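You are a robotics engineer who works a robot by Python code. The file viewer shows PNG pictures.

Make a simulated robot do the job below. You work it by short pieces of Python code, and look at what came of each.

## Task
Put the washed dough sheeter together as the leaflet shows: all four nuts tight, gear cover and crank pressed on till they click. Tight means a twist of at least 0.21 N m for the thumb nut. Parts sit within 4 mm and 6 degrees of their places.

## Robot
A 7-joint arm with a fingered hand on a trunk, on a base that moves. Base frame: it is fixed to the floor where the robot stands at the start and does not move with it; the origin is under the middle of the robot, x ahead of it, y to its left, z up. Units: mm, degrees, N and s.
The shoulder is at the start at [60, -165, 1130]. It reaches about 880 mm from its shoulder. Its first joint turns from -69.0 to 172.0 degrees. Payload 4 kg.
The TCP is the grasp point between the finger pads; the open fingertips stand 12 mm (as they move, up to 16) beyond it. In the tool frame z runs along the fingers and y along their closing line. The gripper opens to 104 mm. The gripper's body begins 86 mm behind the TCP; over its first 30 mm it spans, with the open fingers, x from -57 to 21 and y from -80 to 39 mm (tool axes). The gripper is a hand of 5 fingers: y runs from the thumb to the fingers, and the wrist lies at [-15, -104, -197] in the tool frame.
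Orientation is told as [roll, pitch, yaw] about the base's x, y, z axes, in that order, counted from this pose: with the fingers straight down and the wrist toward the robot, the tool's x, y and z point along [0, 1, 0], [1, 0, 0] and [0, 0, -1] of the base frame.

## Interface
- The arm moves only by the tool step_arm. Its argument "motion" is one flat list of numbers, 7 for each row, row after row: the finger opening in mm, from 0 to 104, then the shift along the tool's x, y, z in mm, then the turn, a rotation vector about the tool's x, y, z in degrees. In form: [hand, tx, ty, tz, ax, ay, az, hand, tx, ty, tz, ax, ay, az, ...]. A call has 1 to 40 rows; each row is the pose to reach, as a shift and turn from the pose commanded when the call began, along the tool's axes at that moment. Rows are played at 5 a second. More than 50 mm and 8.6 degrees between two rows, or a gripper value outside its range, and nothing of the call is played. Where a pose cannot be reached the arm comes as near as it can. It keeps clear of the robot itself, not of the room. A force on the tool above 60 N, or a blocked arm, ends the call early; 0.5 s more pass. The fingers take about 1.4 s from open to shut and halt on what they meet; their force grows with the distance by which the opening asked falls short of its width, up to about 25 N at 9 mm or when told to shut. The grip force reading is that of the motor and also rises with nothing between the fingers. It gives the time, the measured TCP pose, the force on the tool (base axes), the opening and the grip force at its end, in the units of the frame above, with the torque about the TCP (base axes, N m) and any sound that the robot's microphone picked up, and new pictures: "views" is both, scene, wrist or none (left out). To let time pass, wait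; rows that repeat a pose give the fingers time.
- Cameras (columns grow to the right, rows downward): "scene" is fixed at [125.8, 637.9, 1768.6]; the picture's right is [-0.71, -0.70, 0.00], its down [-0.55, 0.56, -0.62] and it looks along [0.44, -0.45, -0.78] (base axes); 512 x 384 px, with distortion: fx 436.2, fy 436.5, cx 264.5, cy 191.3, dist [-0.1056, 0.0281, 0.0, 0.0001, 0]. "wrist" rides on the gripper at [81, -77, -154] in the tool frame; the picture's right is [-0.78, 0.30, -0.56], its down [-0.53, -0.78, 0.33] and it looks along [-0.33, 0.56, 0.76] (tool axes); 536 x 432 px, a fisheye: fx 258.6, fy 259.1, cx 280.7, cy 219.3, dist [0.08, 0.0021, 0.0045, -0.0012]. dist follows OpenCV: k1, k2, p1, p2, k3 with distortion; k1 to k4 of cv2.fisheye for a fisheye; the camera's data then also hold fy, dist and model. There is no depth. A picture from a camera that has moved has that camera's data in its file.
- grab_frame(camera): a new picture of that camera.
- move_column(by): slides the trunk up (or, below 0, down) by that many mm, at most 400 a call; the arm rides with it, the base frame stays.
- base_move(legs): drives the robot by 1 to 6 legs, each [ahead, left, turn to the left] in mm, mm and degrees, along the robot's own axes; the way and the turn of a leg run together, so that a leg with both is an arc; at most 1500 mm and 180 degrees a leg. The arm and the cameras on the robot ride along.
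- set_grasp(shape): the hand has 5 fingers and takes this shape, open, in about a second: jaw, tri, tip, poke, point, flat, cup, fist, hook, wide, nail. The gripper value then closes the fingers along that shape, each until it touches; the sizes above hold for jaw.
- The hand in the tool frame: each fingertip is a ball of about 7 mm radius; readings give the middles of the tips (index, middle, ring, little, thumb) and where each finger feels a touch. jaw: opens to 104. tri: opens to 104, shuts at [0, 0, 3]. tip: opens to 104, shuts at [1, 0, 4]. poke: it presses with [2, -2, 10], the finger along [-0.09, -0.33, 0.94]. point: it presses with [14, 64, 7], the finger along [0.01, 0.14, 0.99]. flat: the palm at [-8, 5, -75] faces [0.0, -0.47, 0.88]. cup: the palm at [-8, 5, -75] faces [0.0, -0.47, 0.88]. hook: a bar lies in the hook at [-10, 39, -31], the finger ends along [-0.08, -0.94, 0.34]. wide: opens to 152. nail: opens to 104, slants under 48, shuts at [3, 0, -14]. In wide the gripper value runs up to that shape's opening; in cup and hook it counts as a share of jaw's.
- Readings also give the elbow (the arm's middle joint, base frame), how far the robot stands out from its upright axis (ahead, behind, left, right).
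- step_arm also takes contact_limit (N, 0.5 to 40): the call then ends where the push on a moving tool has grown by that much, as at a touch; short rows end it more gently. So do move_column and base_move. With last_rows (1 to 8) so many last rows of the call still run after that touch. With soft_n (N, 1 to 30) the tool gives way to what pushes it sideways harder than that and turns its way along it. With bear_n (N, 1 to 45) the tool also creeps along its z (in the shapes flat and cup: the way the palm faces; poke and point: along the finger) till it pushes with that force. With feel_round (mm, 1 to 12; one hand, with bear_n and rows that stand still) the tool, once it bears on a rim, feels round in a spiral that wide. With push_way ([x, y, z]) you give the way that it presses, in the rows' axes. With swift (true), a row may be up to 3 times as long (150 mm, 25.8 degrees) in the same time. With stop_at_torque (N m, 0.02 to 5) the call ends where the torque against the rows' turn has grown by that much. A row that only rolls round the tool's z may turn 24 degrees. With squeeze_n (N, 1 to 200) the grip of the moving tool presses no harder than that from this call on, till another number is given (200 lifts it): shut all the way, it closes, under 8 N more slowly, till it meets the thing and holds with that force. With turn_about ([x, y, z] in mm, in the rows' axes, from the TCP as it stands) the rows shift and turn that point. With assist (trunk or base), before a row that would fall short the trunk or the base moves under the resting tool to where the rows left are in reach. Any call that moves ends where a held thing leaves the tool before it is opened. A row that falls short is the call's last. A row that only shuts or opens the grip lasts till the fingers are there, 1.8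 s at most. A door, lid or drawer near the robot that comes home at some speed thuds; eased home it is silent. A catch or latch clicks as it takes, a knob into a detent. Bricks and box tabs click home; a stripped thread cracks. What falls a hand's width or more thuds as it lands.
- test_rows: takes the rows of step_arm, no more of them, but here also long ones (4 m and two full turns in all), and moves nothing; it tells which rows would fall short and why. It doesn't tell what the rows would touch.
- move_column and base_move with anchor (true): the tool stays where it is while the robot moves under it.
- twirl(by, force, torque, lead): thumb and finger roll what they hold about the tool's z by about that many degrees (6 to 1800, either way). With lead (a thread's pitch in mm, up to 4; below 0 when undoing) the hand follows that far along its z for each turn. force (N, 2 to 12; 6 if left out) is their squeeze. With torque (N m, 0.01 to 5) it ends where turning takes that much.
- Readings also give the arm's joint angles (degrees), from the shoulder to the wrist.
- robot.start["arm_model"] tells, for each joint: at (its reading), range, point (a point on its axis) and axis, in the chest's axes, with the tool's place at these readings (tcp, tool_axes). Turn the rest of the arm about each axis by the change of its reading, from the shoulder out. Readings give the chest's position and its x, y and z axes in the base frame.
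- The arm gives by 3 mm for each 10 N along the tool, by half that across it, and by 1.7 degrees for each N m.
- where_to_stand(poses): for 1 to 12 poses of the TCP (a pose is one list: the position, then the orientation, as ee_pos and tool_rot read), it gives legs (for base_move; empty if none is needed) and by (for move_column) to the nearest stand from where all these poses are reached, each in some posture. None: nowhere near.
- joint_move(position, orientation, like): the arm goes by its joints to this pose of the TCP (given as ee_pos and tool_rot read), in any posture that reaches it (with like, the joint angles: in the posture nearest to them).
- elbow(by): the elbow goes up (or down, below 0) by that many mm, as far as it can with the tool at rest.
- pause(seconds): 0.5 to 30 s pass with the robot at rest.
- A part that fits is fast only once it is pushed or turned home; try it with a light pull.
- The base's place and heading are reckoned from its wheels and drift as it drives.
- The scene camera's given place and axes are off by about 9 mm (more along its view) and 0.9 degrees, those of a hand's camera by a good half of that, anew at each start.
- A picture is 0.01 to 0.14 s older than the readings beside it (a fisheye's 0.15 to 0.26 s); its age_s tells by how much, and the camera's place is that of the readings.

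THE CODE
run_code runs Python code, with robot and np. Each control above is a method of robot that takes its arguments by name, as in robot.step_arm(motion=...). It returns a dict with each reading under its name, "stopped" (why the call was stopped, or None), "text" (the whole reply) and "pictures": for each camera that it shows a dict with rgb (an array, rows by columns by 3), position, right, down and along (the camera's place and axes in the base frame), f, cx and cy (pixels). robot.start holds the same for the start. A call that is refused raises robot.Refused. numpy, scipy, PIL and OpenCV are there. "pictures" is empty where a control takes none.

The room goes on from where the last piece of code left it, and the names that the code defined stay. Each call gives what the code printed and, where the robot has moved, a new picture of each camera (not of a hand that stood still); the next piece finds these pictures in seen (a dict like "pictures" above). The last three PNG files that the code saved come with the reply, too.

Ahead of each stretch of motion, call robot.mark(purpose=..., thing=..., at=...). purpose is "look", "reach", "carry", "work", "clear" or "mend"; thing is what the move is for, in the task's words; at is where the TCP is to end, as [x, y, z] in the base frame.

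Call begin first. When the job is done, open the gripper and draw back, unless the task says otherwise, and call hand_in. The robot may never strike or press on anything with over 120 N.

Request:
begin()

```text
The code runs in /workdir/runs/start0.
time_s: 0.0
ee_pos: [212.1, 229.8, 1116.1]
tool_rot: [0.0, 0.2, 0.1]
ft_force: [-0.4, -0.2, -0.4]
torque: [-0.01, 0.0, -0.02]
finger_gap: 103.5
grip_force: 0.0
shape: jaw
fingertips: [[5.1, 57.7, 3.1], [-11.1, 58.7, 3.7], [-27.5, 58.3, 0.0], [-43.3, 56.9, -19.1], [0.0, -58.7, 2.3]]
joint angles: [134.2, -16.8, -72.6, 107.2, -78.6, 102.3, -53.8]
elbow: [286.0, -49.2, 1356.4]
trunk travel left (down, up): [-625.0, 285.0]
robot x, y, heading: [0.1, -4.1, -0.0]
stands out: [368.0, 240.0, 266.0, 240.0]
chest position: [1.2, -1.1, 1129.8]
chest axes: [[1.0, 0.0, -0.0014], [0.0, 1.0, -0.0002], [0.0014, 0.0002, 1.0]]
at 0 s; pictures: scene, wrist
```

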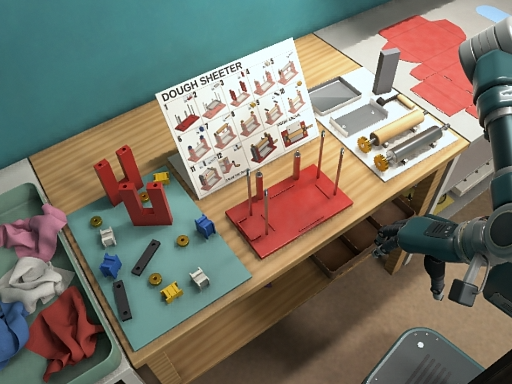

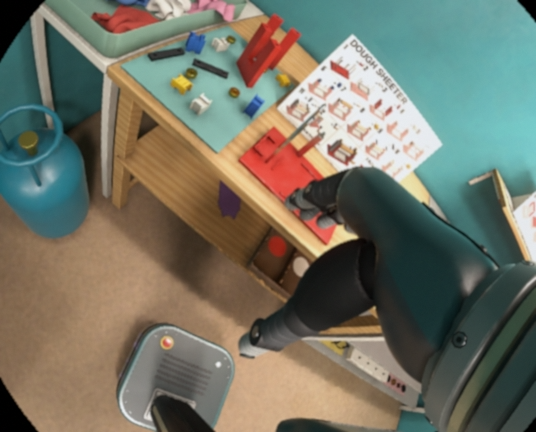

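```python
import numpy as np, cv2, json
from PIL import Image
print(robot.start.keys())
for k,v in robot.start.items():
    if k!='pictures' and k!='text': print(k, v)
for c,p in robot.start['pictures'].items():
    print(c,{k:(v if k!='rgb' else v.shape) for k,v in p.items()})
def save(img,name,box=None,s=3):
    if box is not None:
        x0,y0,x1,y1=box; img=img[y0:y1,x0:x1]
    im=cv2.resize(img,None,fx=s,fy=s,interpolation=cv2.INTER_CUBIC)
    Image.fromarray(im).save(name)
S0=robot.start['pictures']['scene']; W0=robot.start['pictures']['wrist']
save(S0['rgb'],'s_all.png',None,3)
save(S0['rgb'],'s_leaf.png',(145,30,325,205),7)
save(W0['rgb'],'w_all.png',(100,0,460,260),4)
```

```text
dict_keys(['stopped', 'text', 'time_s', 'ee_pos', 'tool_rot', 'ft_force', 'torque', 'finger_gap', 'grip_force', 'shape', 'fingertips', 'joint angles', 'elbow', 'trunk travel left (down, up)', 'robot x, y, heading', 'stands out', 'chest position', 'chest axes', 'pictures', 'arm_model'])
stopped None
time_s 0.0
ee_pos [212.1, 229.8, 1116.1]
tool_rot [0.0, 0.2, 0.1]
ft_force [-0.4, -0.2, -0.4]
torque [-0.01, 0.0, -0.02]
finger_gap 103.5
grip_force 0.0
shape jaw
fingertips [[5.1, 57.7, 3.1], [-11.1, 58.7, 3.7], [-27.5, 58.3, 0.0], [-43.3, 56.9, -19.1], [0.0, -58.7, 2.3]]
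joint angles [134.2, -16.8, -72.6, 107.2, -78.6, 102.3, -53.8]
elbow [286.0, -49.2, 1356.4]
trunk travel left (down, up) [-625.0, 285.0]
robot x, y, heading [0.1, -4.1, -0.0]
stands out [368.0, 240.0, 266.0, 240.0]
chest position [1.2, -1.1, 1129.8]
chest axes [[1.0, 0.0, -0.0014], [0.0, 1.0, -0.0002], [0.0014, 0.0002, 1.0]]
arm_model {'at': [134.23, -16.83, -72.59, 107.16, -78.62, 102.35, -53.79], 'range': [[-66.0, 170.0], [-23.0, 147.0], [-147.0, 147.0], [2.0, 144.0], [-164.0, 164.0], [-115.0, 115.0], [-172.0, 172.0]], 'point': [[58.4, -95.2, 0.0], [58.4, -165.2, 0.0], [128.3, -135.7, 68.2], [283.2, -48.5, 227.7], [233.4, 43.0, 222.5], [104.8, 214.3, 184.0], [137.9, 214.4, 140.1]], 'axis': [[0.0, -1.0, -0.0002], [0.6986, 0.0001, -0.7156], [0.6849, 0.2894, 0.6687], [-0.6046, -0.2865, 0.7432], [-0.5907, 0.7873, -0.1769], [-0.6432, -0.5918, -0.4858], [0.6023, 0.0008, -0.7983]], 'slides': [False, False, False, False, False, False, False], 'tcp': [209.4, 229.4, -13.2], 'tool_axes': [[-0.0015, 1.0, -0.0002], [1.0, 0.0015, 0.0006], [0.0006, -0.0002, -1.0]]}
scene {'position': array([ 125.8,  637.9, 1768.6]), 'right': array([-0.7134, -0.7007,  0.    ]), 'down': array([-0.5472,  0.5571, -0.6247]), 'along': array([ 0.4378, -0.4457, -0.7809]), 'f': 436.2, 'cx': 264.5, 'cy': 191.3, 'fy': 436.5, 'dist': array([-1.056e-01,  2.810e-02,  0.000e+00,  1.000e-04,  0.000e+00]), 'model': 'radial', 'age_s': 0.04, 'rgb': (384, 512, 3)}
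wrist {'position': array([ 135.8,  312.9, 1270. ]), 'right': array([ 0.2984, -0.7751,  0.557 ]), 'down': array([-0.7771, -0.5361, -0.3297]), 'along': array([ 0.5542, -0.3344, -0.7622]), 'f': 258.6, 'cx': 280.7, 'cy': 219.3, 'fy': 259.1, 'dist': array([ 0.08  ,  0.0021,  0.0045, -0.0012]), 'model': 'fisheye', 'age_s': 0.209, 'rgb': (432, 536, 3)}
at 0 s; pictures: s_all.png, s_leaf.png, w_all.png
```

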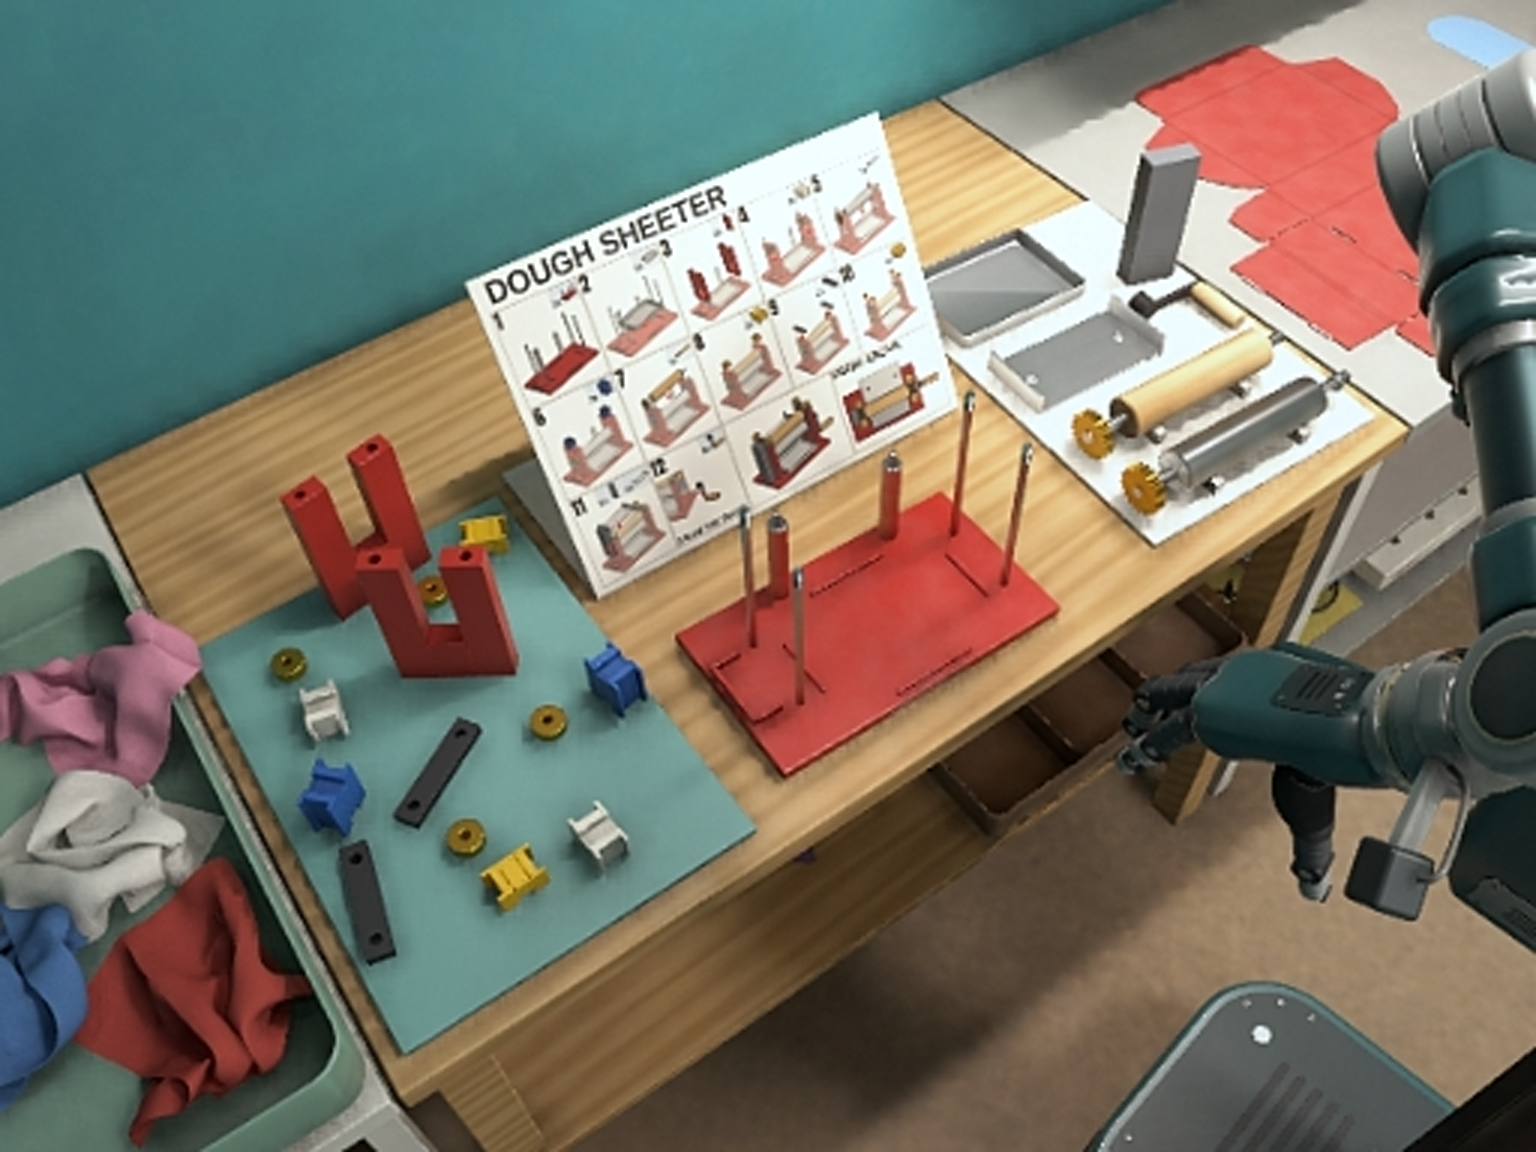

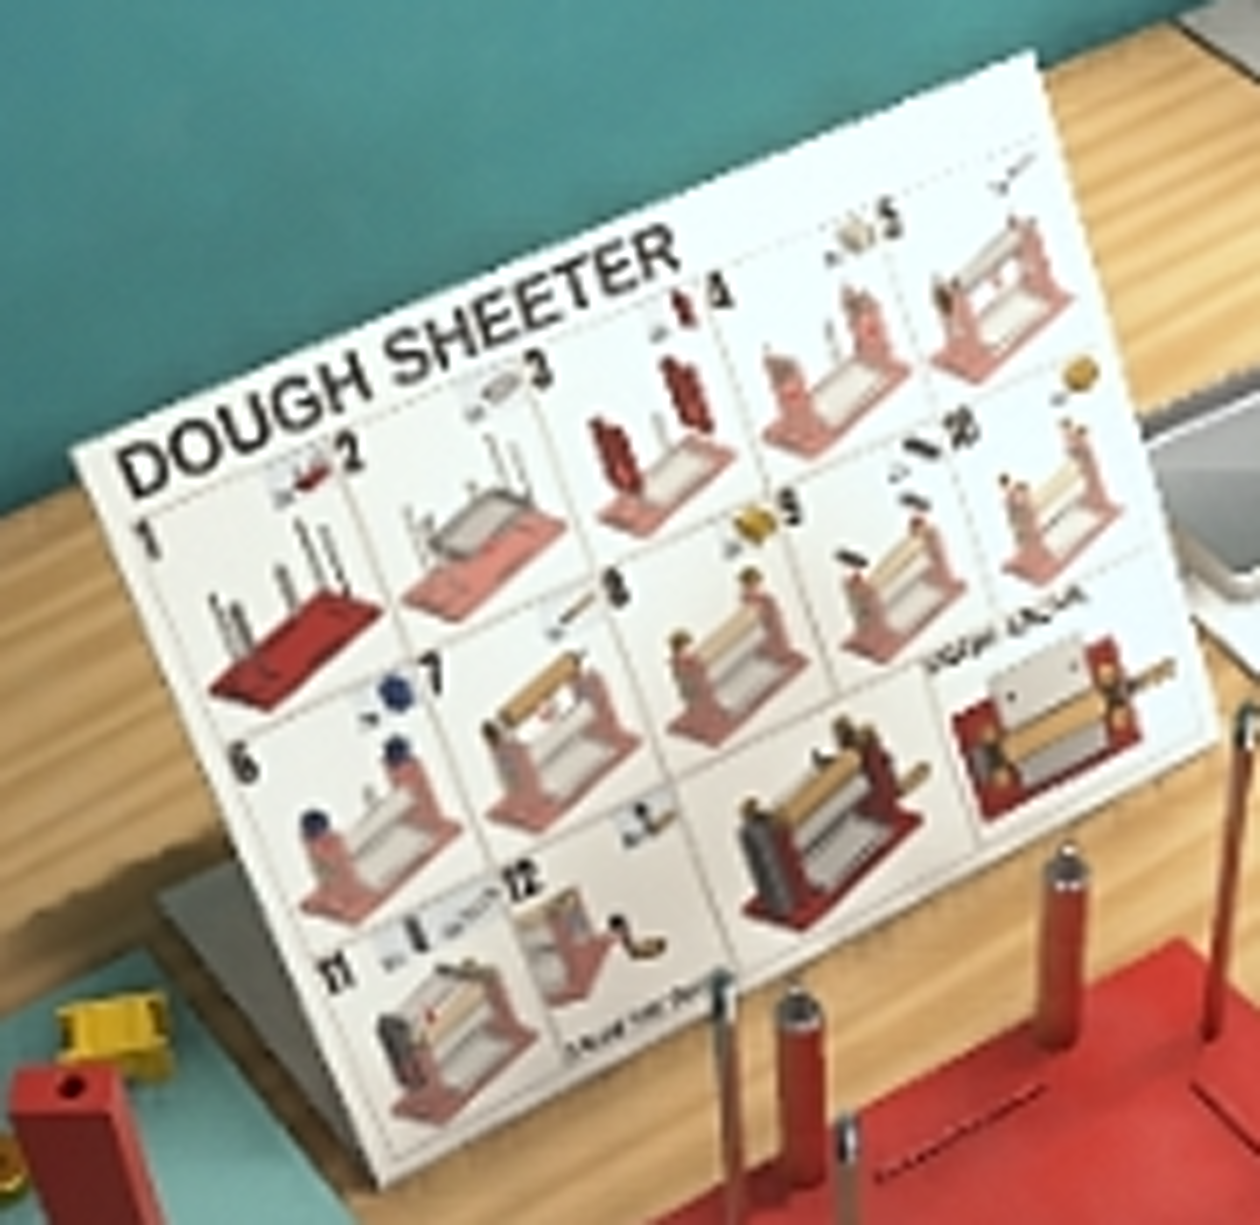

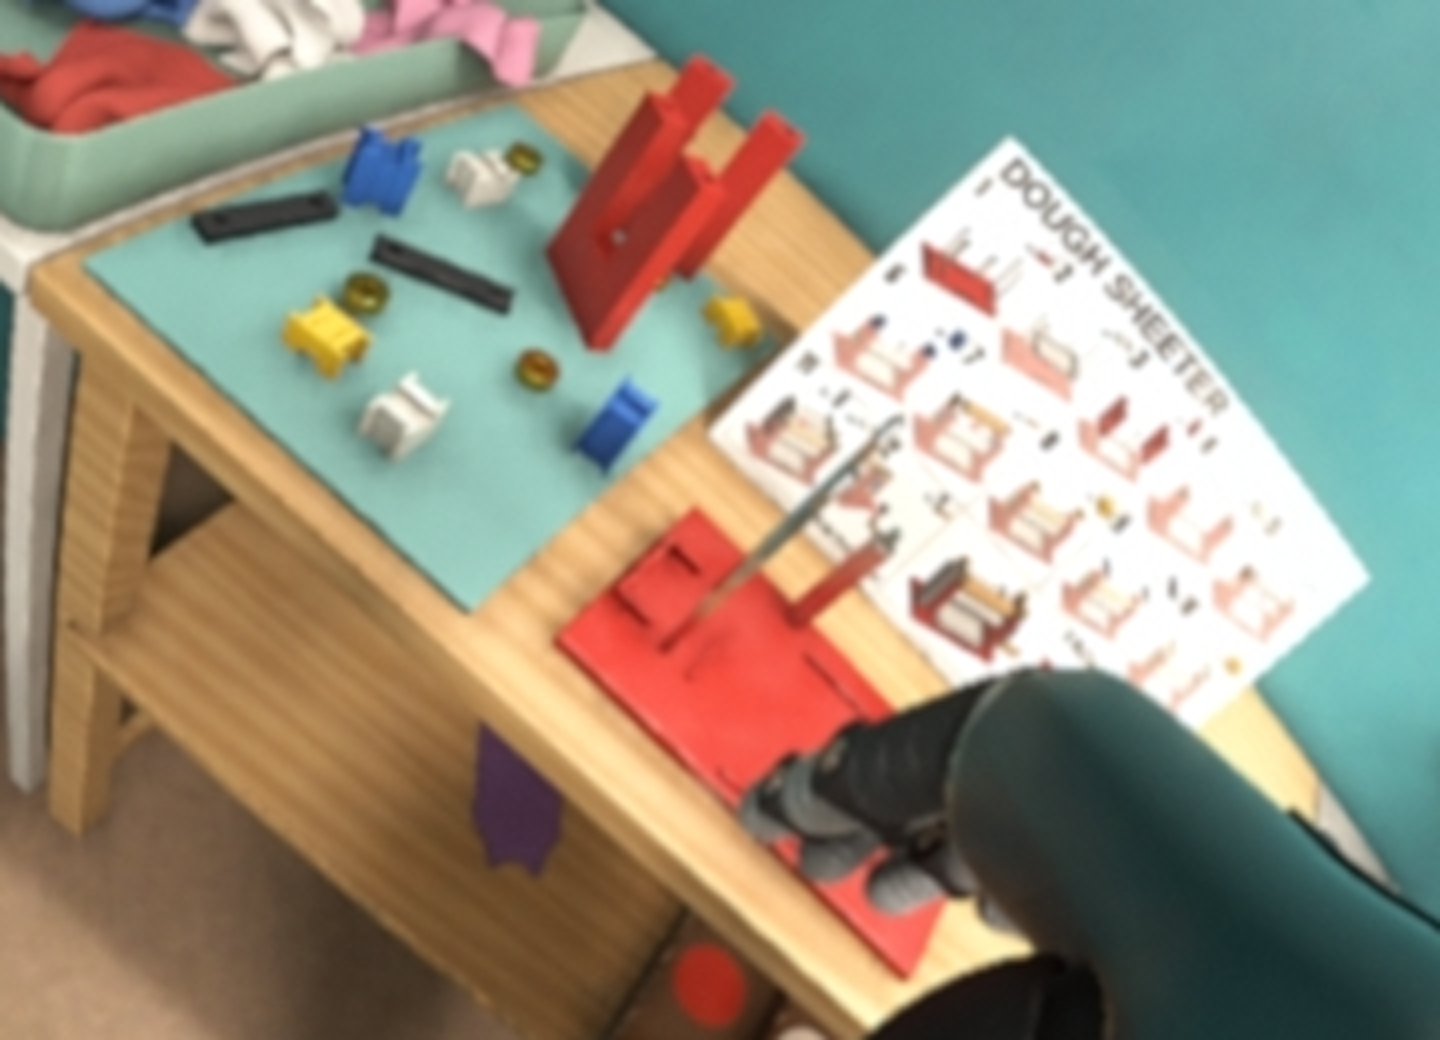

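```python
import time
def grab(cam,n=1):
    ps=[robot.grab_frame(camera=cam) for i in range(n)]
    ps=[p['pictures'][cam] for p in ps]
    p=dict(ps[-1]); p['rgb']=np.clip(np.mean([q['rgb'].astype(float) for q in ps],0)+.5,0,255).astype(np.uint8)
    p['std']=np.std([q['rgb'].astype(float) for q in ps],0).mean()
    return p
t=time.time()
r=robot.grab_frame(camera='scene'); print(r.keys(), r['text'], time.time()-t)
S0=grab('scene',8); W0=grab('wrist',8); print(S0['std'],W0['std'],time.time()-t)
save(S0['rgb'],'s_right.png',(295,35,475,190),8)
save(S0['rgb'],'s_left.png',(60,135,260,355),6)
save(S0['rgb'],'s_base.png',(215,120,365,265),9)
```

```text
dict_keys(['stopped', 'text', 'taken', 'pictures']) taken 0.8524553775787354
0.6877085863069659 4.5986048235916135 8.879961252212524
at 0 s; pictures: s_right.png, s_left.png, s_base.png
```

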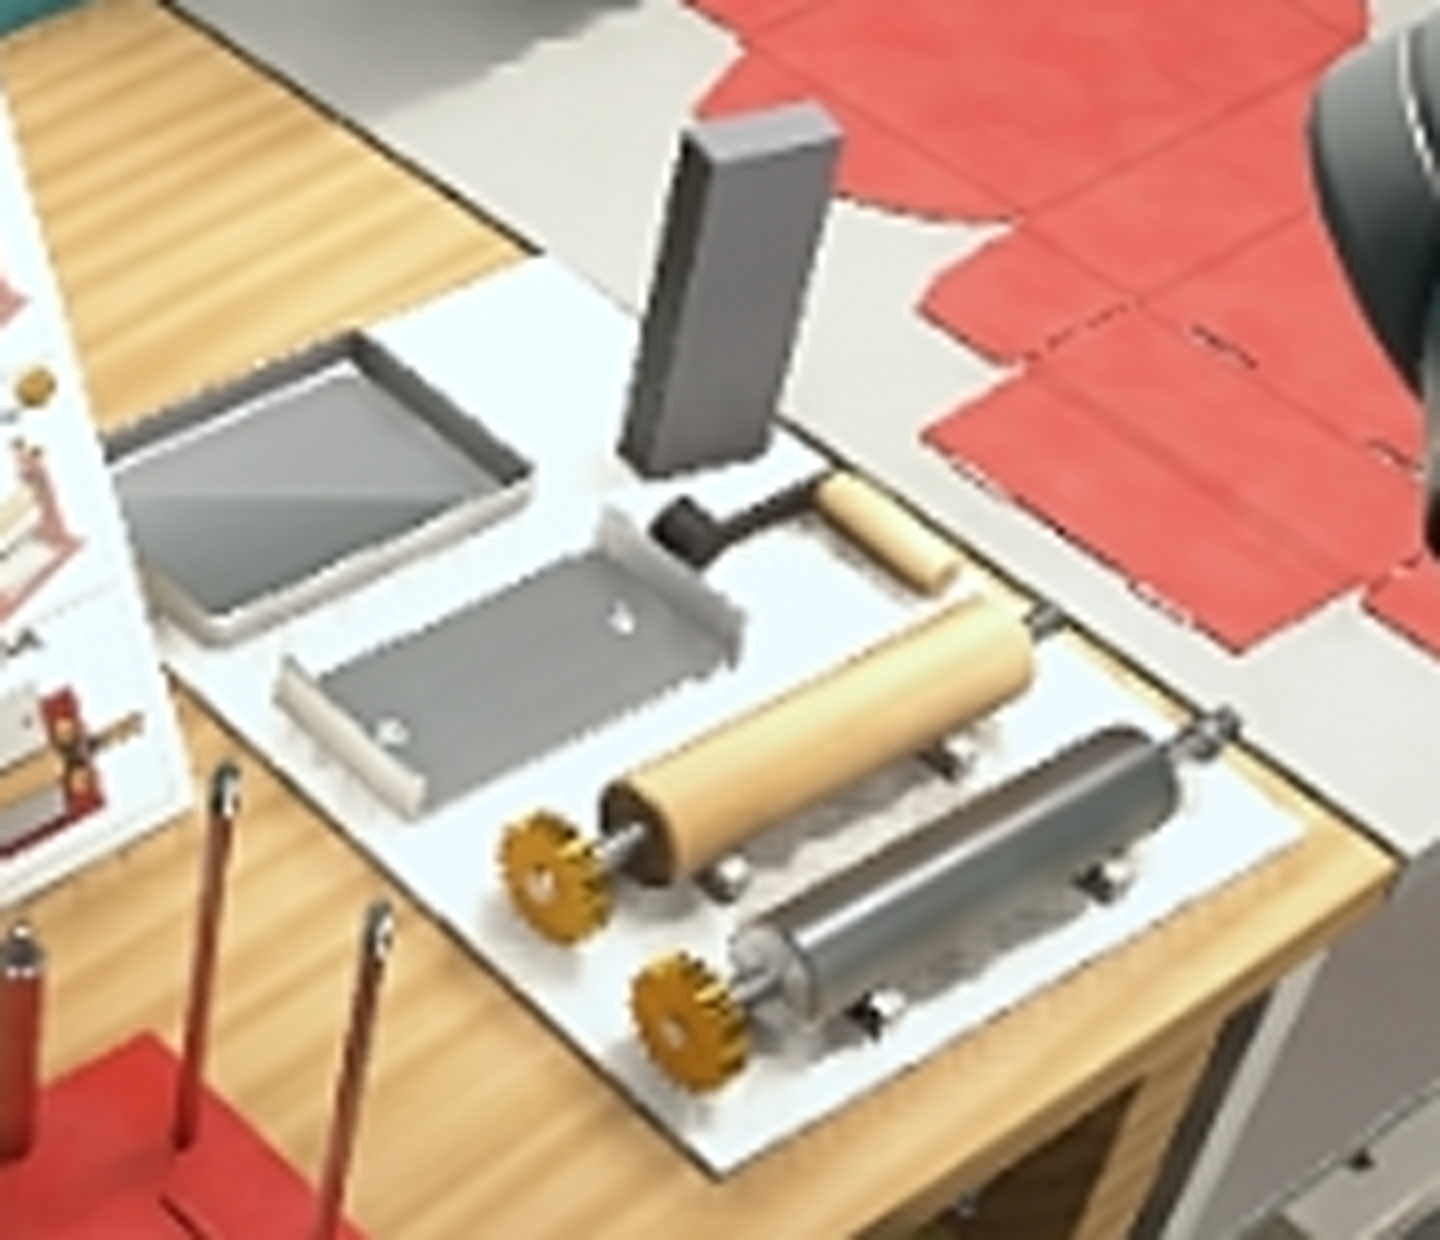

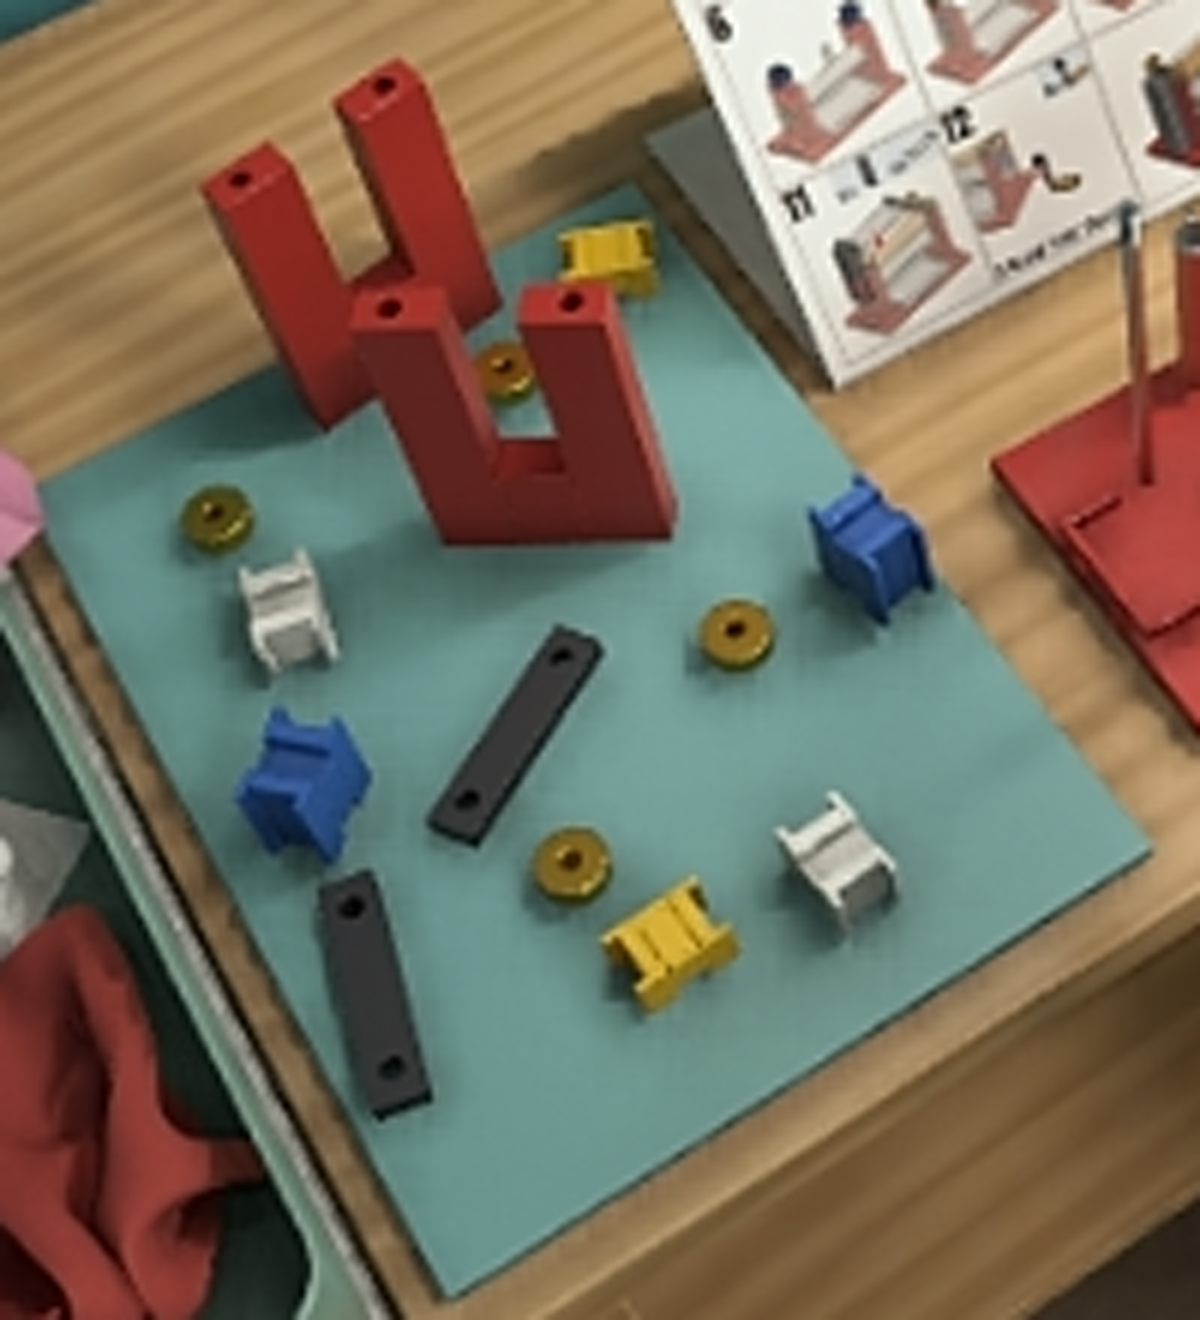

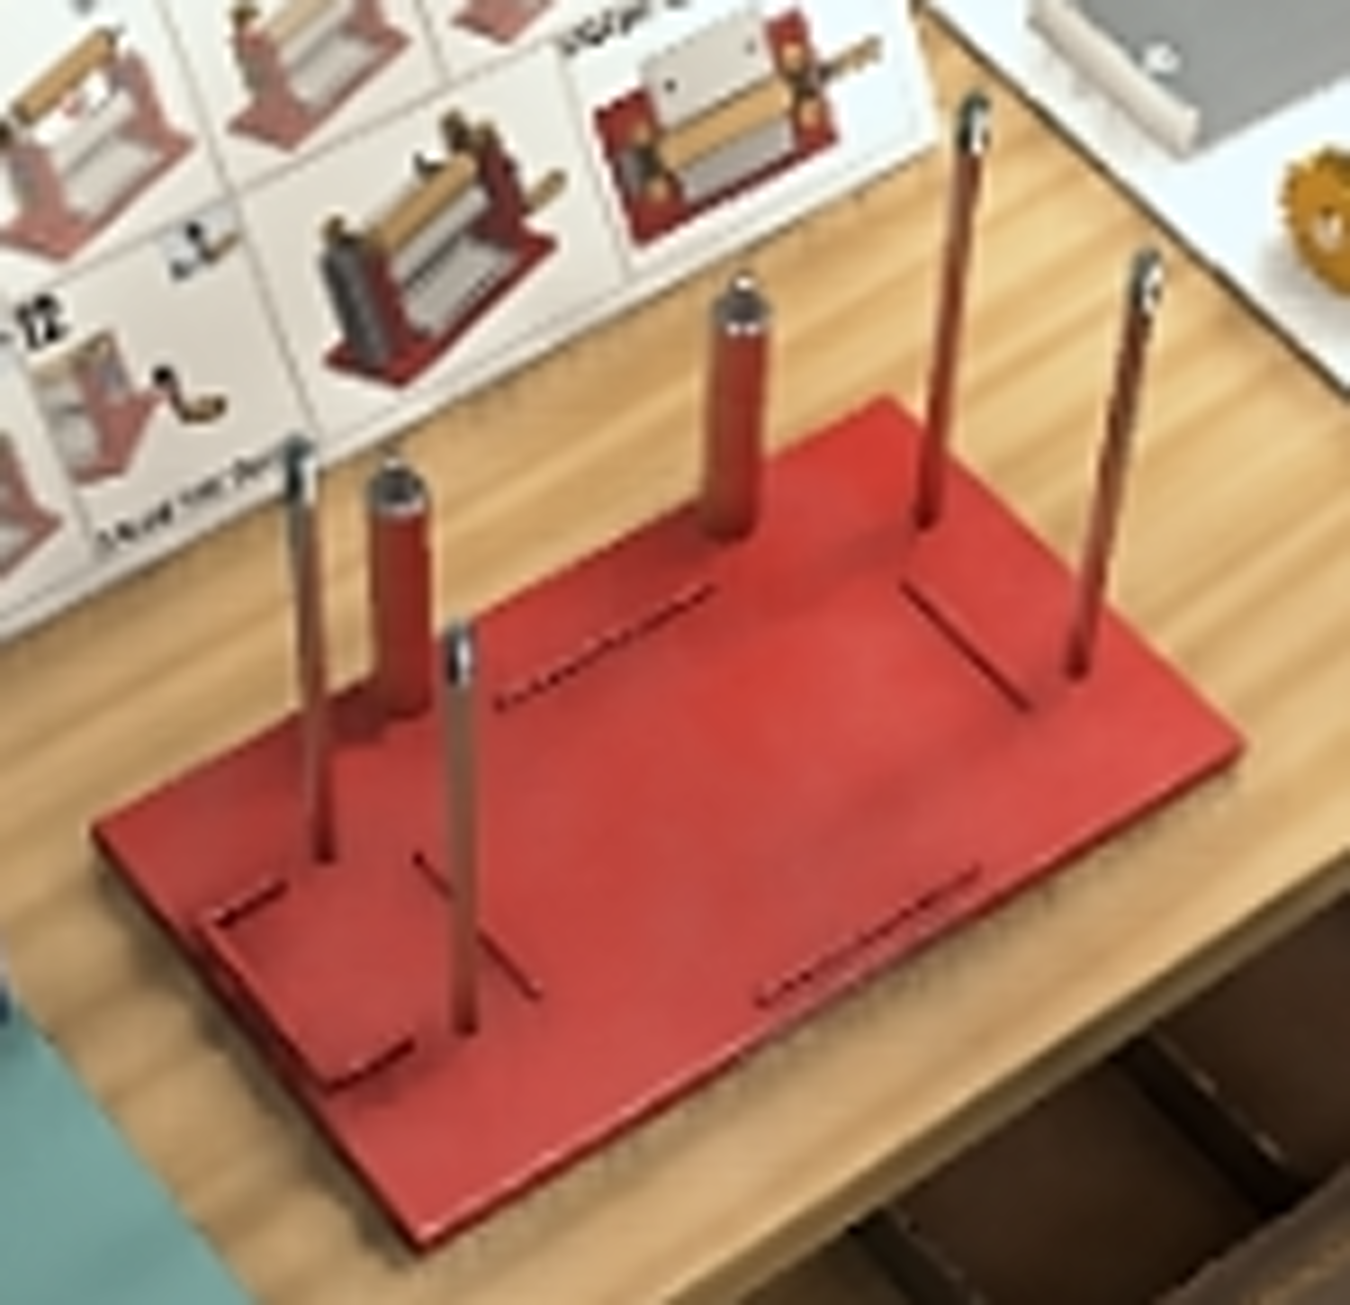

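```python
from scipy.spatial.transform import Rotation as Rot
from scipy.optimize import least_squares
np.set_printoptions(precision=2,suppress=True,linewidth=150)
def camR(c):
    R=np.array([c['right'],c['down'],c['along']],float).T
    u,s,vt=np.linalg.svd(R); return u@vt
def proj(c,P):
    P=np.atleast_2d(np.array(P,float)); q=(P-c['position'])@camR(c)
    d=c['dist']
    if c['model']=='fisheye':
        r=np.hypot(q[:,0],q[:,1])+1e-12; th=np.arctan2(r,q[:,2])
        td=th*(1+d[0]*th**2+d[1]*th**4+d[2]*th**6+d[3]*th**8)
        x=q[:,0]/r*td; y=q[:,1]/r*td
    else:
        a=q[:,0]/q[:,2]; b=q[:,1]/q[:,2]; r2=a*a+b*b
        k=1+d[0]*r2+d[1]*r2**2+d[4]*r2**3
        x=a*k+2*d[2]*a*b+d[3]*(r2+2*a*a); y=b*k+d[2]*(r2+2*b*b)+2*d[3]*a*b
    return np.stack([c['f']*x+c['cx'],c['fy']*y+c['cy']],1)
def ray(c,uv):
    uv=np.atleast_2d(np.array(uv,float)); x=(uv[:,0]-c['cx'])/c['f']; y=(uv[:,1]-c['cy'])/c['fy']; d=c['dist']
    if c['model']=='fisheye':
        td=np.hypot(x,y)+1e-12; th=td.copy()
        for i in range(30): th=td/(1+d[0]*th**2+d[1]*th**4+d[2]*th**6+d[3]*th**8)
        q=np.stack([x/td*np.sin(th),y/td*np.sin(th),np.cos(th)],1)
    else:
        a,b=x.copy(),y.copy()
        for i in range(30):
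            r2=a*a+b*b; k=1+d[0]*r2+d[1]*r2**2+d[4]*r2**3
            a=(x-(2*d[2]*a*b+d[3]*(r2+2*a*a)))/k; b=(y-(d[2]*(r2+2*b*b)+2*d[3]*a*b))/k
        q=np.stack([a,b,np.ones_like(a)],1); q/=np.linalg.norm(q,axis=1)[:,None]
    return q@camR(c).T
def onz(c,uv,z):
    d=ray(c,uv); t=(z-c['position'][2])/d[:,2]; P=c['position']+d*t[:,None]
    return P[0] if len(P)==1 else P
def tri(obs):
    A=np.zeros((3,3)); b=np.zeros(3)
    for c,uv in obs:
        d=ray(c,uv)[0]; M=np.eye(3)-np.outer(d,d); A+=M; b+=M@c['position']
    P=np.linalg.solve(A,b)
    f=lambda P: np.concatenate([proj(c,P)[0]-uv for c,uv in obs])
    s=least_squares(f,P); return s.x,s.fun
def unz(uv,box,s):
    return (np.array(uv,float)+.5)/s-.5+np.array(box[:2])
def crop(c,name,box,s,pts=None,lines=None,grid=True,gam=1.0):
    img=c['rgb'] if isinstance(c,dict) else c
    x0,y0,x1,y1=box
    im=cv2.resize(img[y0:y1,x0:x1],None,fx=s,fy=s,interpolation=cv2.INTER_CUBIC)
    if gam!=1: im=(255*(im/255.)**gam).astype(np.uint8)
    im=np.ascontiguousarray(im)
    tz=lambda p:(np.array(p)-[x0,y0]+.5)*s-.5
    if grid:
        for x in range((x0//10+1)*10,x1,10):
            X=int(tz([x,0])[0]); cv2.line(im,(X,0),(X,8),(255,0,255),1)
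            if s>=5 or x%20==0: cv2.putText(im,str(x),(X-12,20),0,.4,(255,0,255),1)
        for y in range((y0//10+1)*10,y1,10):
            Y=int(tz([0,y])[1]); cv2.line(im,(0,Y),(8,Y),(255,0,255),1)
            if s>=3 or y%20==0: cv2.putText(im,str(y),(10,Y+4),0,.4,(255,0,255),1)
    if pts is not None:
        for p in np.atleast_2d(pts):
            q=tz(p); cv2.drawMarker(im,(int(round(q[0])),int(round(q[1]))),(0,255,0),cv2.MARKER_CROSS,9,1)
    if lines is not None:
        for L in lines:
            q=np.array([tz(p) for p in L]); cv2.polylines(im,[np.round(q*16).astype(np.int32)],False,(0,255,0),1,cv2.LINE_AA,4)
    if name: Image.fromarray(im).save(name)
    return im
crop(W0,'a.png',(115,10,300,160),7)
crop(W0,'b.png',(225,90,385,255),7)
crop(W0,'c.png',(270,25,450,190),7)
```

```text
at 0 s; pictures: a.png, b.png, c.png
```

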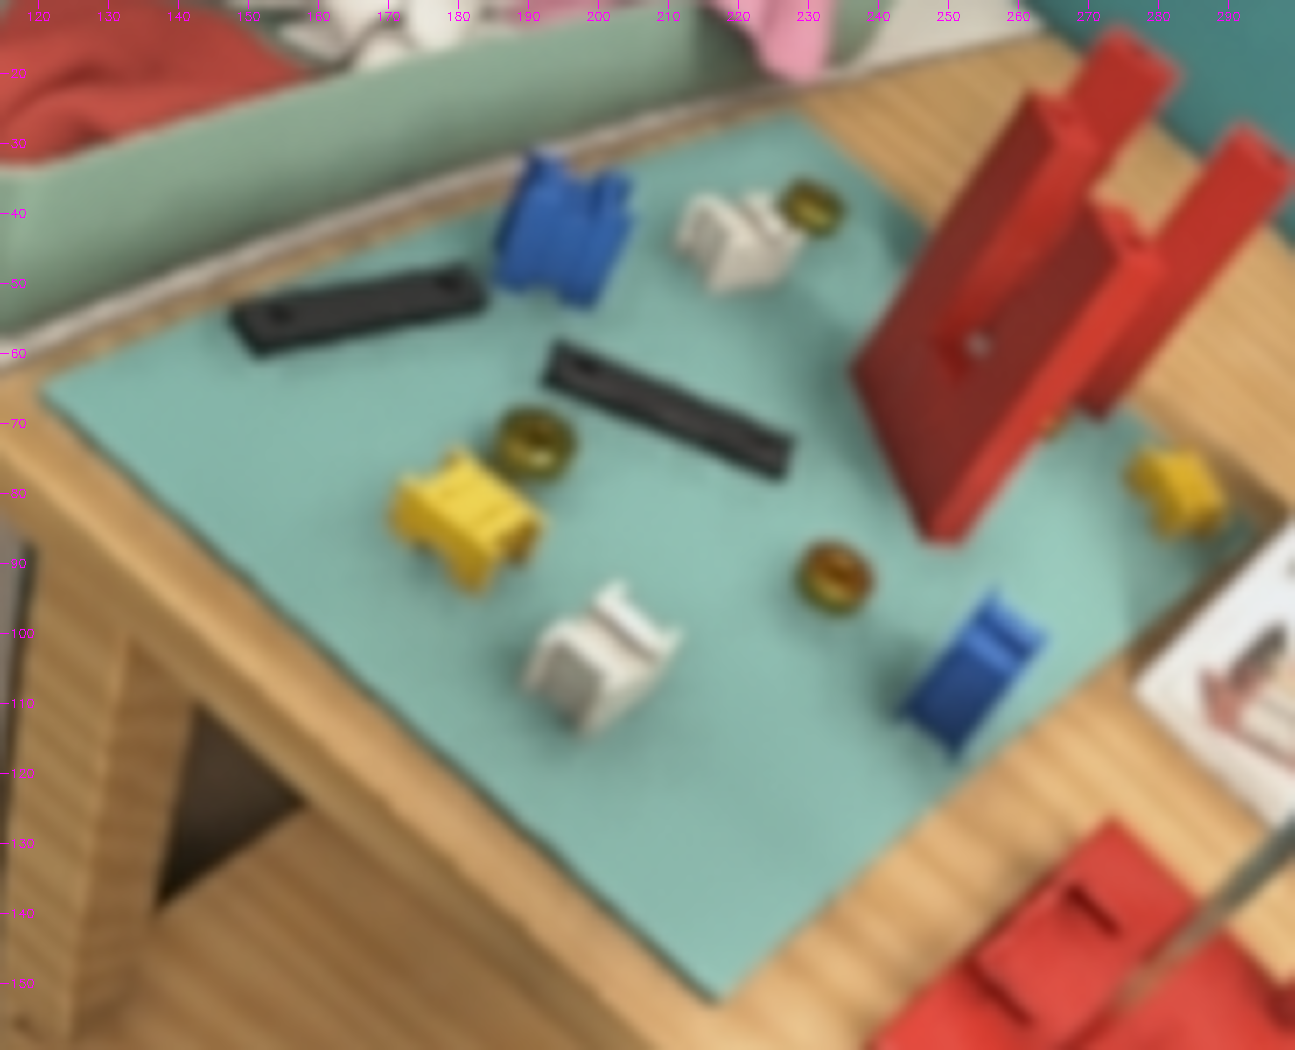

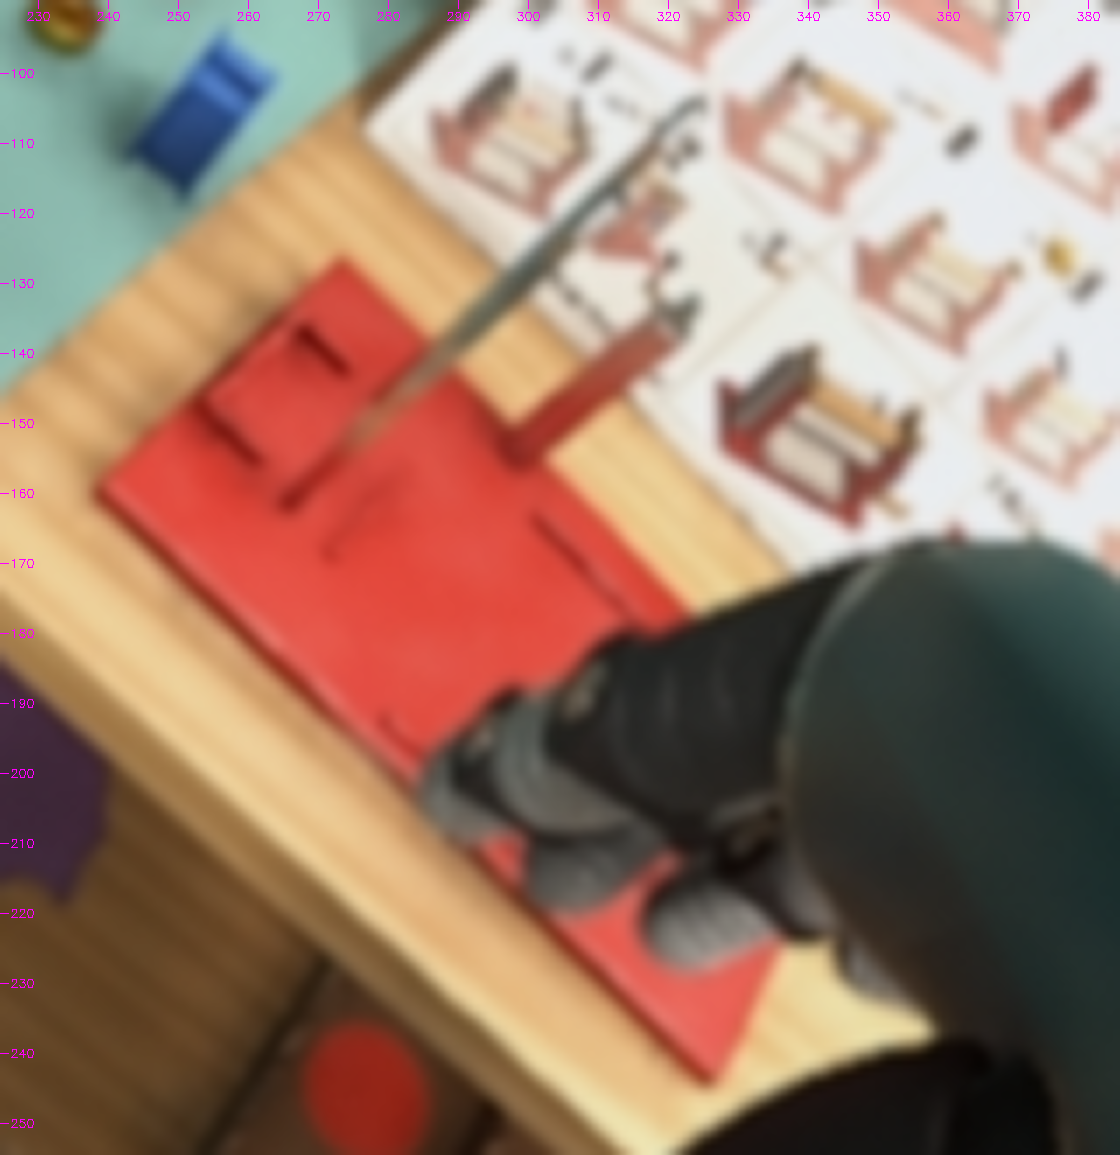

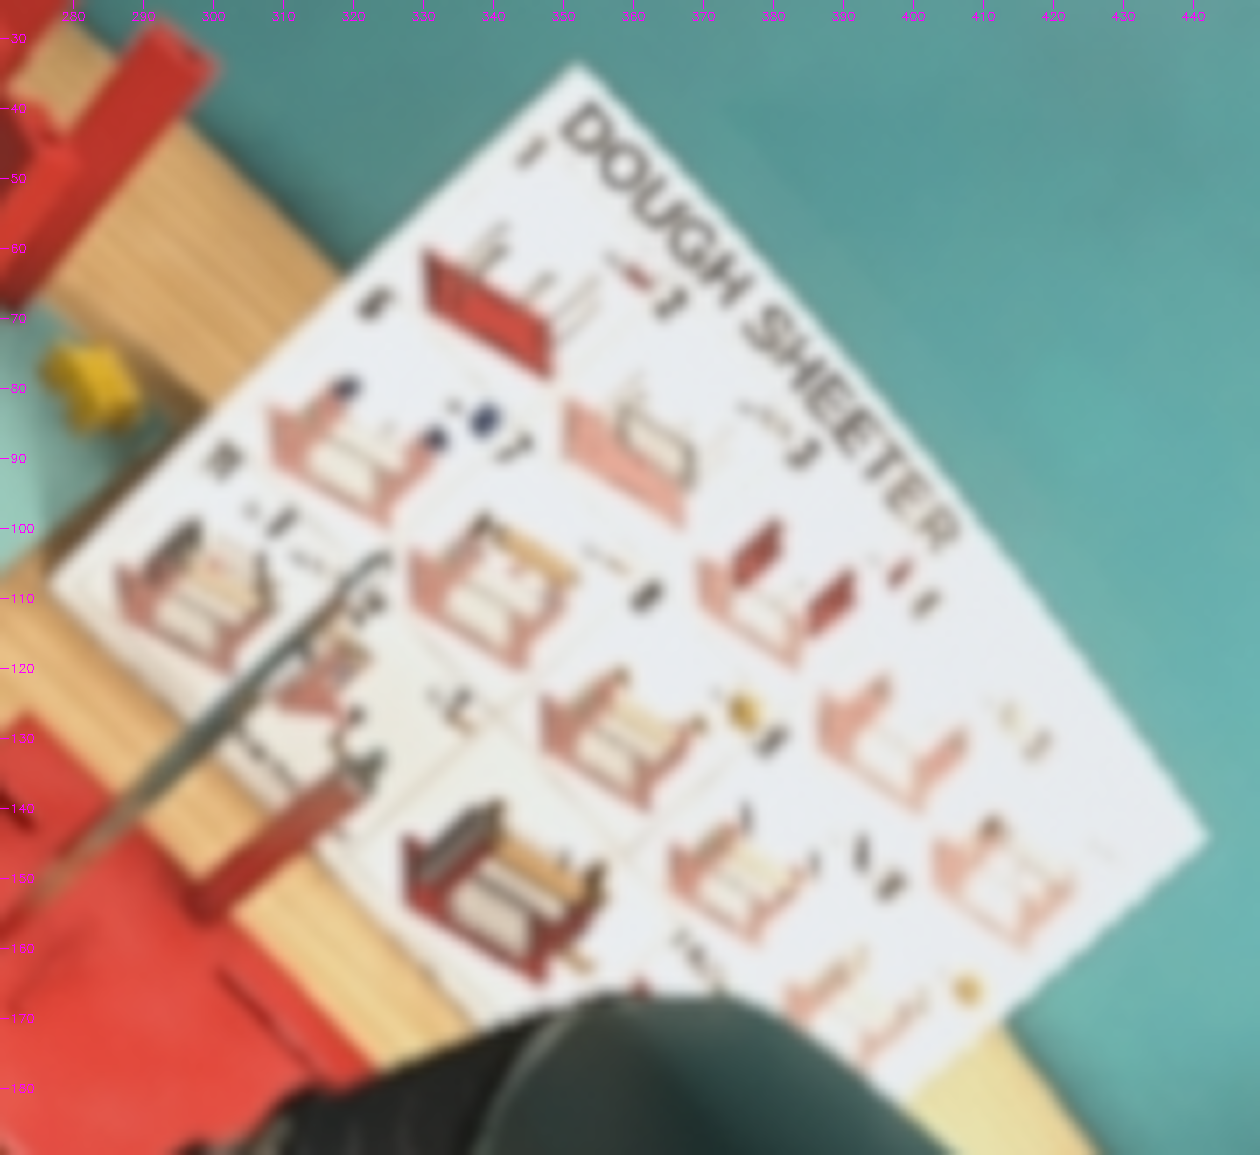

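```python
sL=lambda u,v: unz((u,v),(60,135),6); sB=lambda u,v: unz((u,v),(215,120),9); sR=lambda u,v: unz((u,v),(295,35),8); sF=lambda u,v: unz((u,v),(145,30),7)
wA=lambda u,v: unz((u,v),(115,10),7); wB=lambda u,v: unz((u,v),(225,90),7); wC=lambda u,v: unz((u,v),(270,25),7)
M0={'matFL':(sL(447,1298),wA(37,392)),'matFR':(sL(1152,848),wA(722,1000)),'matBL':(sL(35,482),wA(790,110)),
'baseBL':(sB(90,826),wB(343,253)),'baseFL':(sB(422,1240),wB(97,485)),'baseFR':(sB(1245,742),wB(717,1080)),
'leafTL':(sF(70,450),wC(578,60)),'leafTR':(sF(1033,48),wC(1212,836)),'leafBL':(sF(381,1190),wC(45,585)),
'nutA':(sL(735,629),wA(838,572)),'nutB':(sL(571,860),wA(537,438)),'nutC':(sL(213,513),wA(814,204)),
'barA1':(sL(391,1067),wA(279,314)),'barA2':(sL(351,907),wA(449,284)),'barB1':(sL(468,799),wA(586,366)),
'rodFLb':(sB(464,1030),wB(287,508)),'rodFLt':(sB(458,630),wB(697,101)),
'fr1a':(sL(389,307),wA(1064,116)),'fr1b':(sL(570,301),wA(1132,241))}
for k,(a,b) in M0.items():
    P,e=tri([(S0,a),(W0,b)]); print(k,P,e)
```

```text
matFL [545.45 615.55 831.63] [-0.24 -1.42 -1.41  0.5 ]
matFR [484.2  315.78 854.76] [ 0.08 -0.87 -0.76  0.15]
matBL [960.65 540.95 846.01] [-0.24  1.15  1.44 -0.1 ]
baseBL [660.7  240.98 860.4 ] [-0.3   0.81  0.84  0.02]
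baseFL [496.   271.72 865.36] [-0.11  0.6   0.53 -0.06]
baseFR [435.6   10.55 883.24] [-2.57  2.69  2.98  1.25]
leafTL [ 904.26  230.34 1096.07] [-1.06  1.56  2.04  0.41]
leafTR [ 833.31 -181.53 1099.88] [-2.66  1.64  2.93  1.8 ]
leafBL [744.93 257.77 848.44] [-0.32  0.85  0.94  0.03]
nutA [672.05 371.1  861.42] [-0.09  0.42  0.43 -0.04]
nutB [639.35 480.74 855.94] [ 0.01 -0.22 -0.22  0.04]
nutC [883.77 492.51 853.94] [-0.1   0.46  0.54 -0.04]
barA1 [623.85 579.71 847.66] [-0.04 -0.87 -0.89  0.23]
barA2 [689.   552.88 848.84] [ 0.02 -0.68 -0.72  0.14]
barB1 [692.6  492.98 852.2 ] [ 0.03 -0.3  -0.31  0.05]
rodFLb [533.65 217.65 866.75] [-0.18  0.54  0.51 -0.  ]
rodFLt [ 522.73  227.89 1066.96] [ 1.05 -1.77 -1.6  -0.27]
fr1a [807.87 411.85 987.75] [-0.24  0.7   0.79  0.01]
fr1b [758.32 360.66 988.36] [-0.34  0.91  1.    0.03]
at 0 s; pictures: none, as the robot has not moved
```

```python
def adj(c,x):
    c=dict(c); R=camR(c)@Rot.from_rotvec(np.radians(x[3:6])).as_matrix()
    c['position']=c['position']+camR(c)@np.array(x[:3]); c['right'],c['down'],c['along']=R.T
    return c
M={k:v for k,v in M0.items() if k!='rodFLt'}
names=list(M)
P0=np.array([tri([(S0,M[k][0]),(W0,M[k][1])])[0] for k in names])
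vert=[(sB(464,1030),sB(458,630)),(sB(324,857),sB(297,445)),(sB(925,522),sB(976,97)),(sB(1076,671),sB(1148,257))]
def res(x):
    s=adj(S0,x[:6]); w=adj(W0,x[6:12]); P=x[12:].reshape(-1,3); D=dict(zip(names,P))
    r=[(proj(s,P)-np.array([M[k][0] for k in names])).ravel()/.4,(proj(w,P)-np.array([M[k][1] for k in names])).ravel()/.5]
    r.append(x[:3]/np.array([5,5,8])); r.append(x[3:6]/.55); r.append(x[6:9]/3); r.append(x[9:12]/.35)
    for g in (['matFL','matFR','matBL'],['baseBL','baseFL','baseFR','rodFLb'],['nutA','nutB','nutC'],['barA1','barA2','barB1'],['fr1a','fr1b'],['leafTL','leafTR']):
        z=np.array([D[k][2] for k in g]); r.append((z-z.mean())/.3)
    for a,b in vert:
        n=np.cross(ray(s,a)[0],ray(s,b)[0]); n/=np.linalg.norm(n); r.append([n[2]/0.01])
    r.append([np.dot(D['matFL']-D['matFR'],D['matBL']-D['matFL'])/300/1.0])
    r.append([np.dot(D['baseBL']-D['baseFL'],D['baseFR']-D['baseFL'])/270/1.0])
    return np.concatenate(r)
sol=least_squares(res,np.r_[np.zeros(12),P0.ravel()],loss='soft_l1')
print(sol.x[:12],sol.cost)
for k,p in zip(names,sol.x[12:].reshape(-1,3)): print(k,p)
S=adj(S0,sol.x[:6])
zb=np.mean([p[2] for k,p in zip(names,sol.x[12:].reshape(-1,3)) if k.startswith('base')])
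zm=np.mean([p[2] for k,p in zip(names,sol.x[12:].reshape(-1,3)) if k.startswith('mat')])
def vtop(c,P,uv):
    f=lambda z: proj(c,[P[0],P[1],z[0]])[0]-uv
    s=least_squares(f,[P[2]+50]); return s.x[0]-P[2],s.fun
for a,b in vert+[(sB(402,705),sB(399,492)),(sB(729,527),sB(743,312))]:
    P=onz(S,a,zb); print(P,vtop(S,P,b))
for n,uv in dict(trayBR=(355,335),trayFR=(535,465),trayFL=(215,620)).items(): print(n,onz(S,sR(*uv),zm+15))
for n,uv in dict(feedBL=(278,700),feedFL=(415,820),feedFR=(735,668),feedBR=(595,550),h1=(390,735),h2=(622,620),covA=(617,448),covB=(645,480),covC=(765,455),wm1=(720,1178),wm2=(1305,830),wm3=(540,255)).items(): print(n,onz(S,sR(*uv),zm))
for n,uv in dict(g1=(543,880),g1e=(1055,612),g2=(672,1030),g2e=(1235,718)).items(): print(n,onz(S,sR(*uv),zm+27))
for n,uv in dict(hub=(685,530),el=(830,485),he=(945,572)).items(): print(n,onz(S,sR(*uv),zm+12))
```

```text
[-1.07 -0.77  1.7   0.03 -1.23  0.02 -0.14  0.41 -0.3  -0.2  -0.24  0.06] 12.235107270163795
matFL [569.68 631.93 808.11]
matFR [518.97 316.6  808.21]
matBL [1021.05  558.74  808.19]
baseBL [708.35 236.37 816.32]
baseFL [534.89 267.68 816.34]
baseFR [480.8  -30.29 816.32]
leafTL [ 948.87  229.7  1078.6 ]
leafTR [ 876.55 -201.27 1078.61]
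leafBL [796.75 255.48 805.32]
nutA [714.92 376.59 823.46]
nutB [675.09 492.75 823.46]
nutC [931.63 506.41 823.42]
barA1 [654.48 596.13 819.7 ]
barA2 [724.02 568.68 819.7 ]
barB1 [731.01 505.94 819.71]
rodFLb [576.9  208.68 816.33]
fr1a [849.23 420.1  964.91]
fr1b [798.22 366.01 964.9 ]
[576.69 209.17 816.33] (np.float64(183.3529680407396), array([-0.48,  0.01]))
[649.83 195.22 816.33] (np.float64(184.46529828685186), array([-0.29,  0.02]))
[608.14 -29.29 816.33] (np.float64(184.62847583163705), array([-0.14, -0.02]))
[535.21 -16.23 816.33] (np.float64(182.1262216371714), array([-0.12, -0.02]))
[674.25 138.85 816.33] (np.float64(99.54473918616031), array([-0.68,  0.03]))
[651.25  15.94 816.33] (np.float64(98.94093758114127), array([-0.16, -0.01]))
trayBR [ 858.28 -436.07  823.17]
trayFR [ 746.2  -419.    823.17]
trayFL [ 778.64 -246.51  823.17]
feedBL [ 739.1  -241.18  808.17]
feedFL [ 656.34 -225.52  808.17]
feedFR [ 618.09 -388.39  808.17]
feedBR [ 703.52 -408.02  808.17]
h1 [ 693.81 -256.82  808.17]
h2 [ 668.79 -379.61  808.17]
covA [ 737.66 -470.69  808.17]
covB [ 715.98 -461.36  808.17]
covC [ 688.84 -512.9   808.17]
wm1 [ 463.52 -158.66  808.17]
wm2 [ 401.07 -471.88  808.17]
wm3 [ 847.45 -561.62  808.17]
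g1 [ 587.12 -209.83  835.17]
g1e [ 530.82 -481.15  835.17]
g2 [ 507.44 -181.62  835.17]
g2e [ 445.4  -477.67  835.17]
hub [ 677.09 -432.48  820.17]
el [ 650.36 -501.48  820.17]
he [ 583.83 -487.95  820.17]
at 0 s; pictures: none, as the robot has not moved
```

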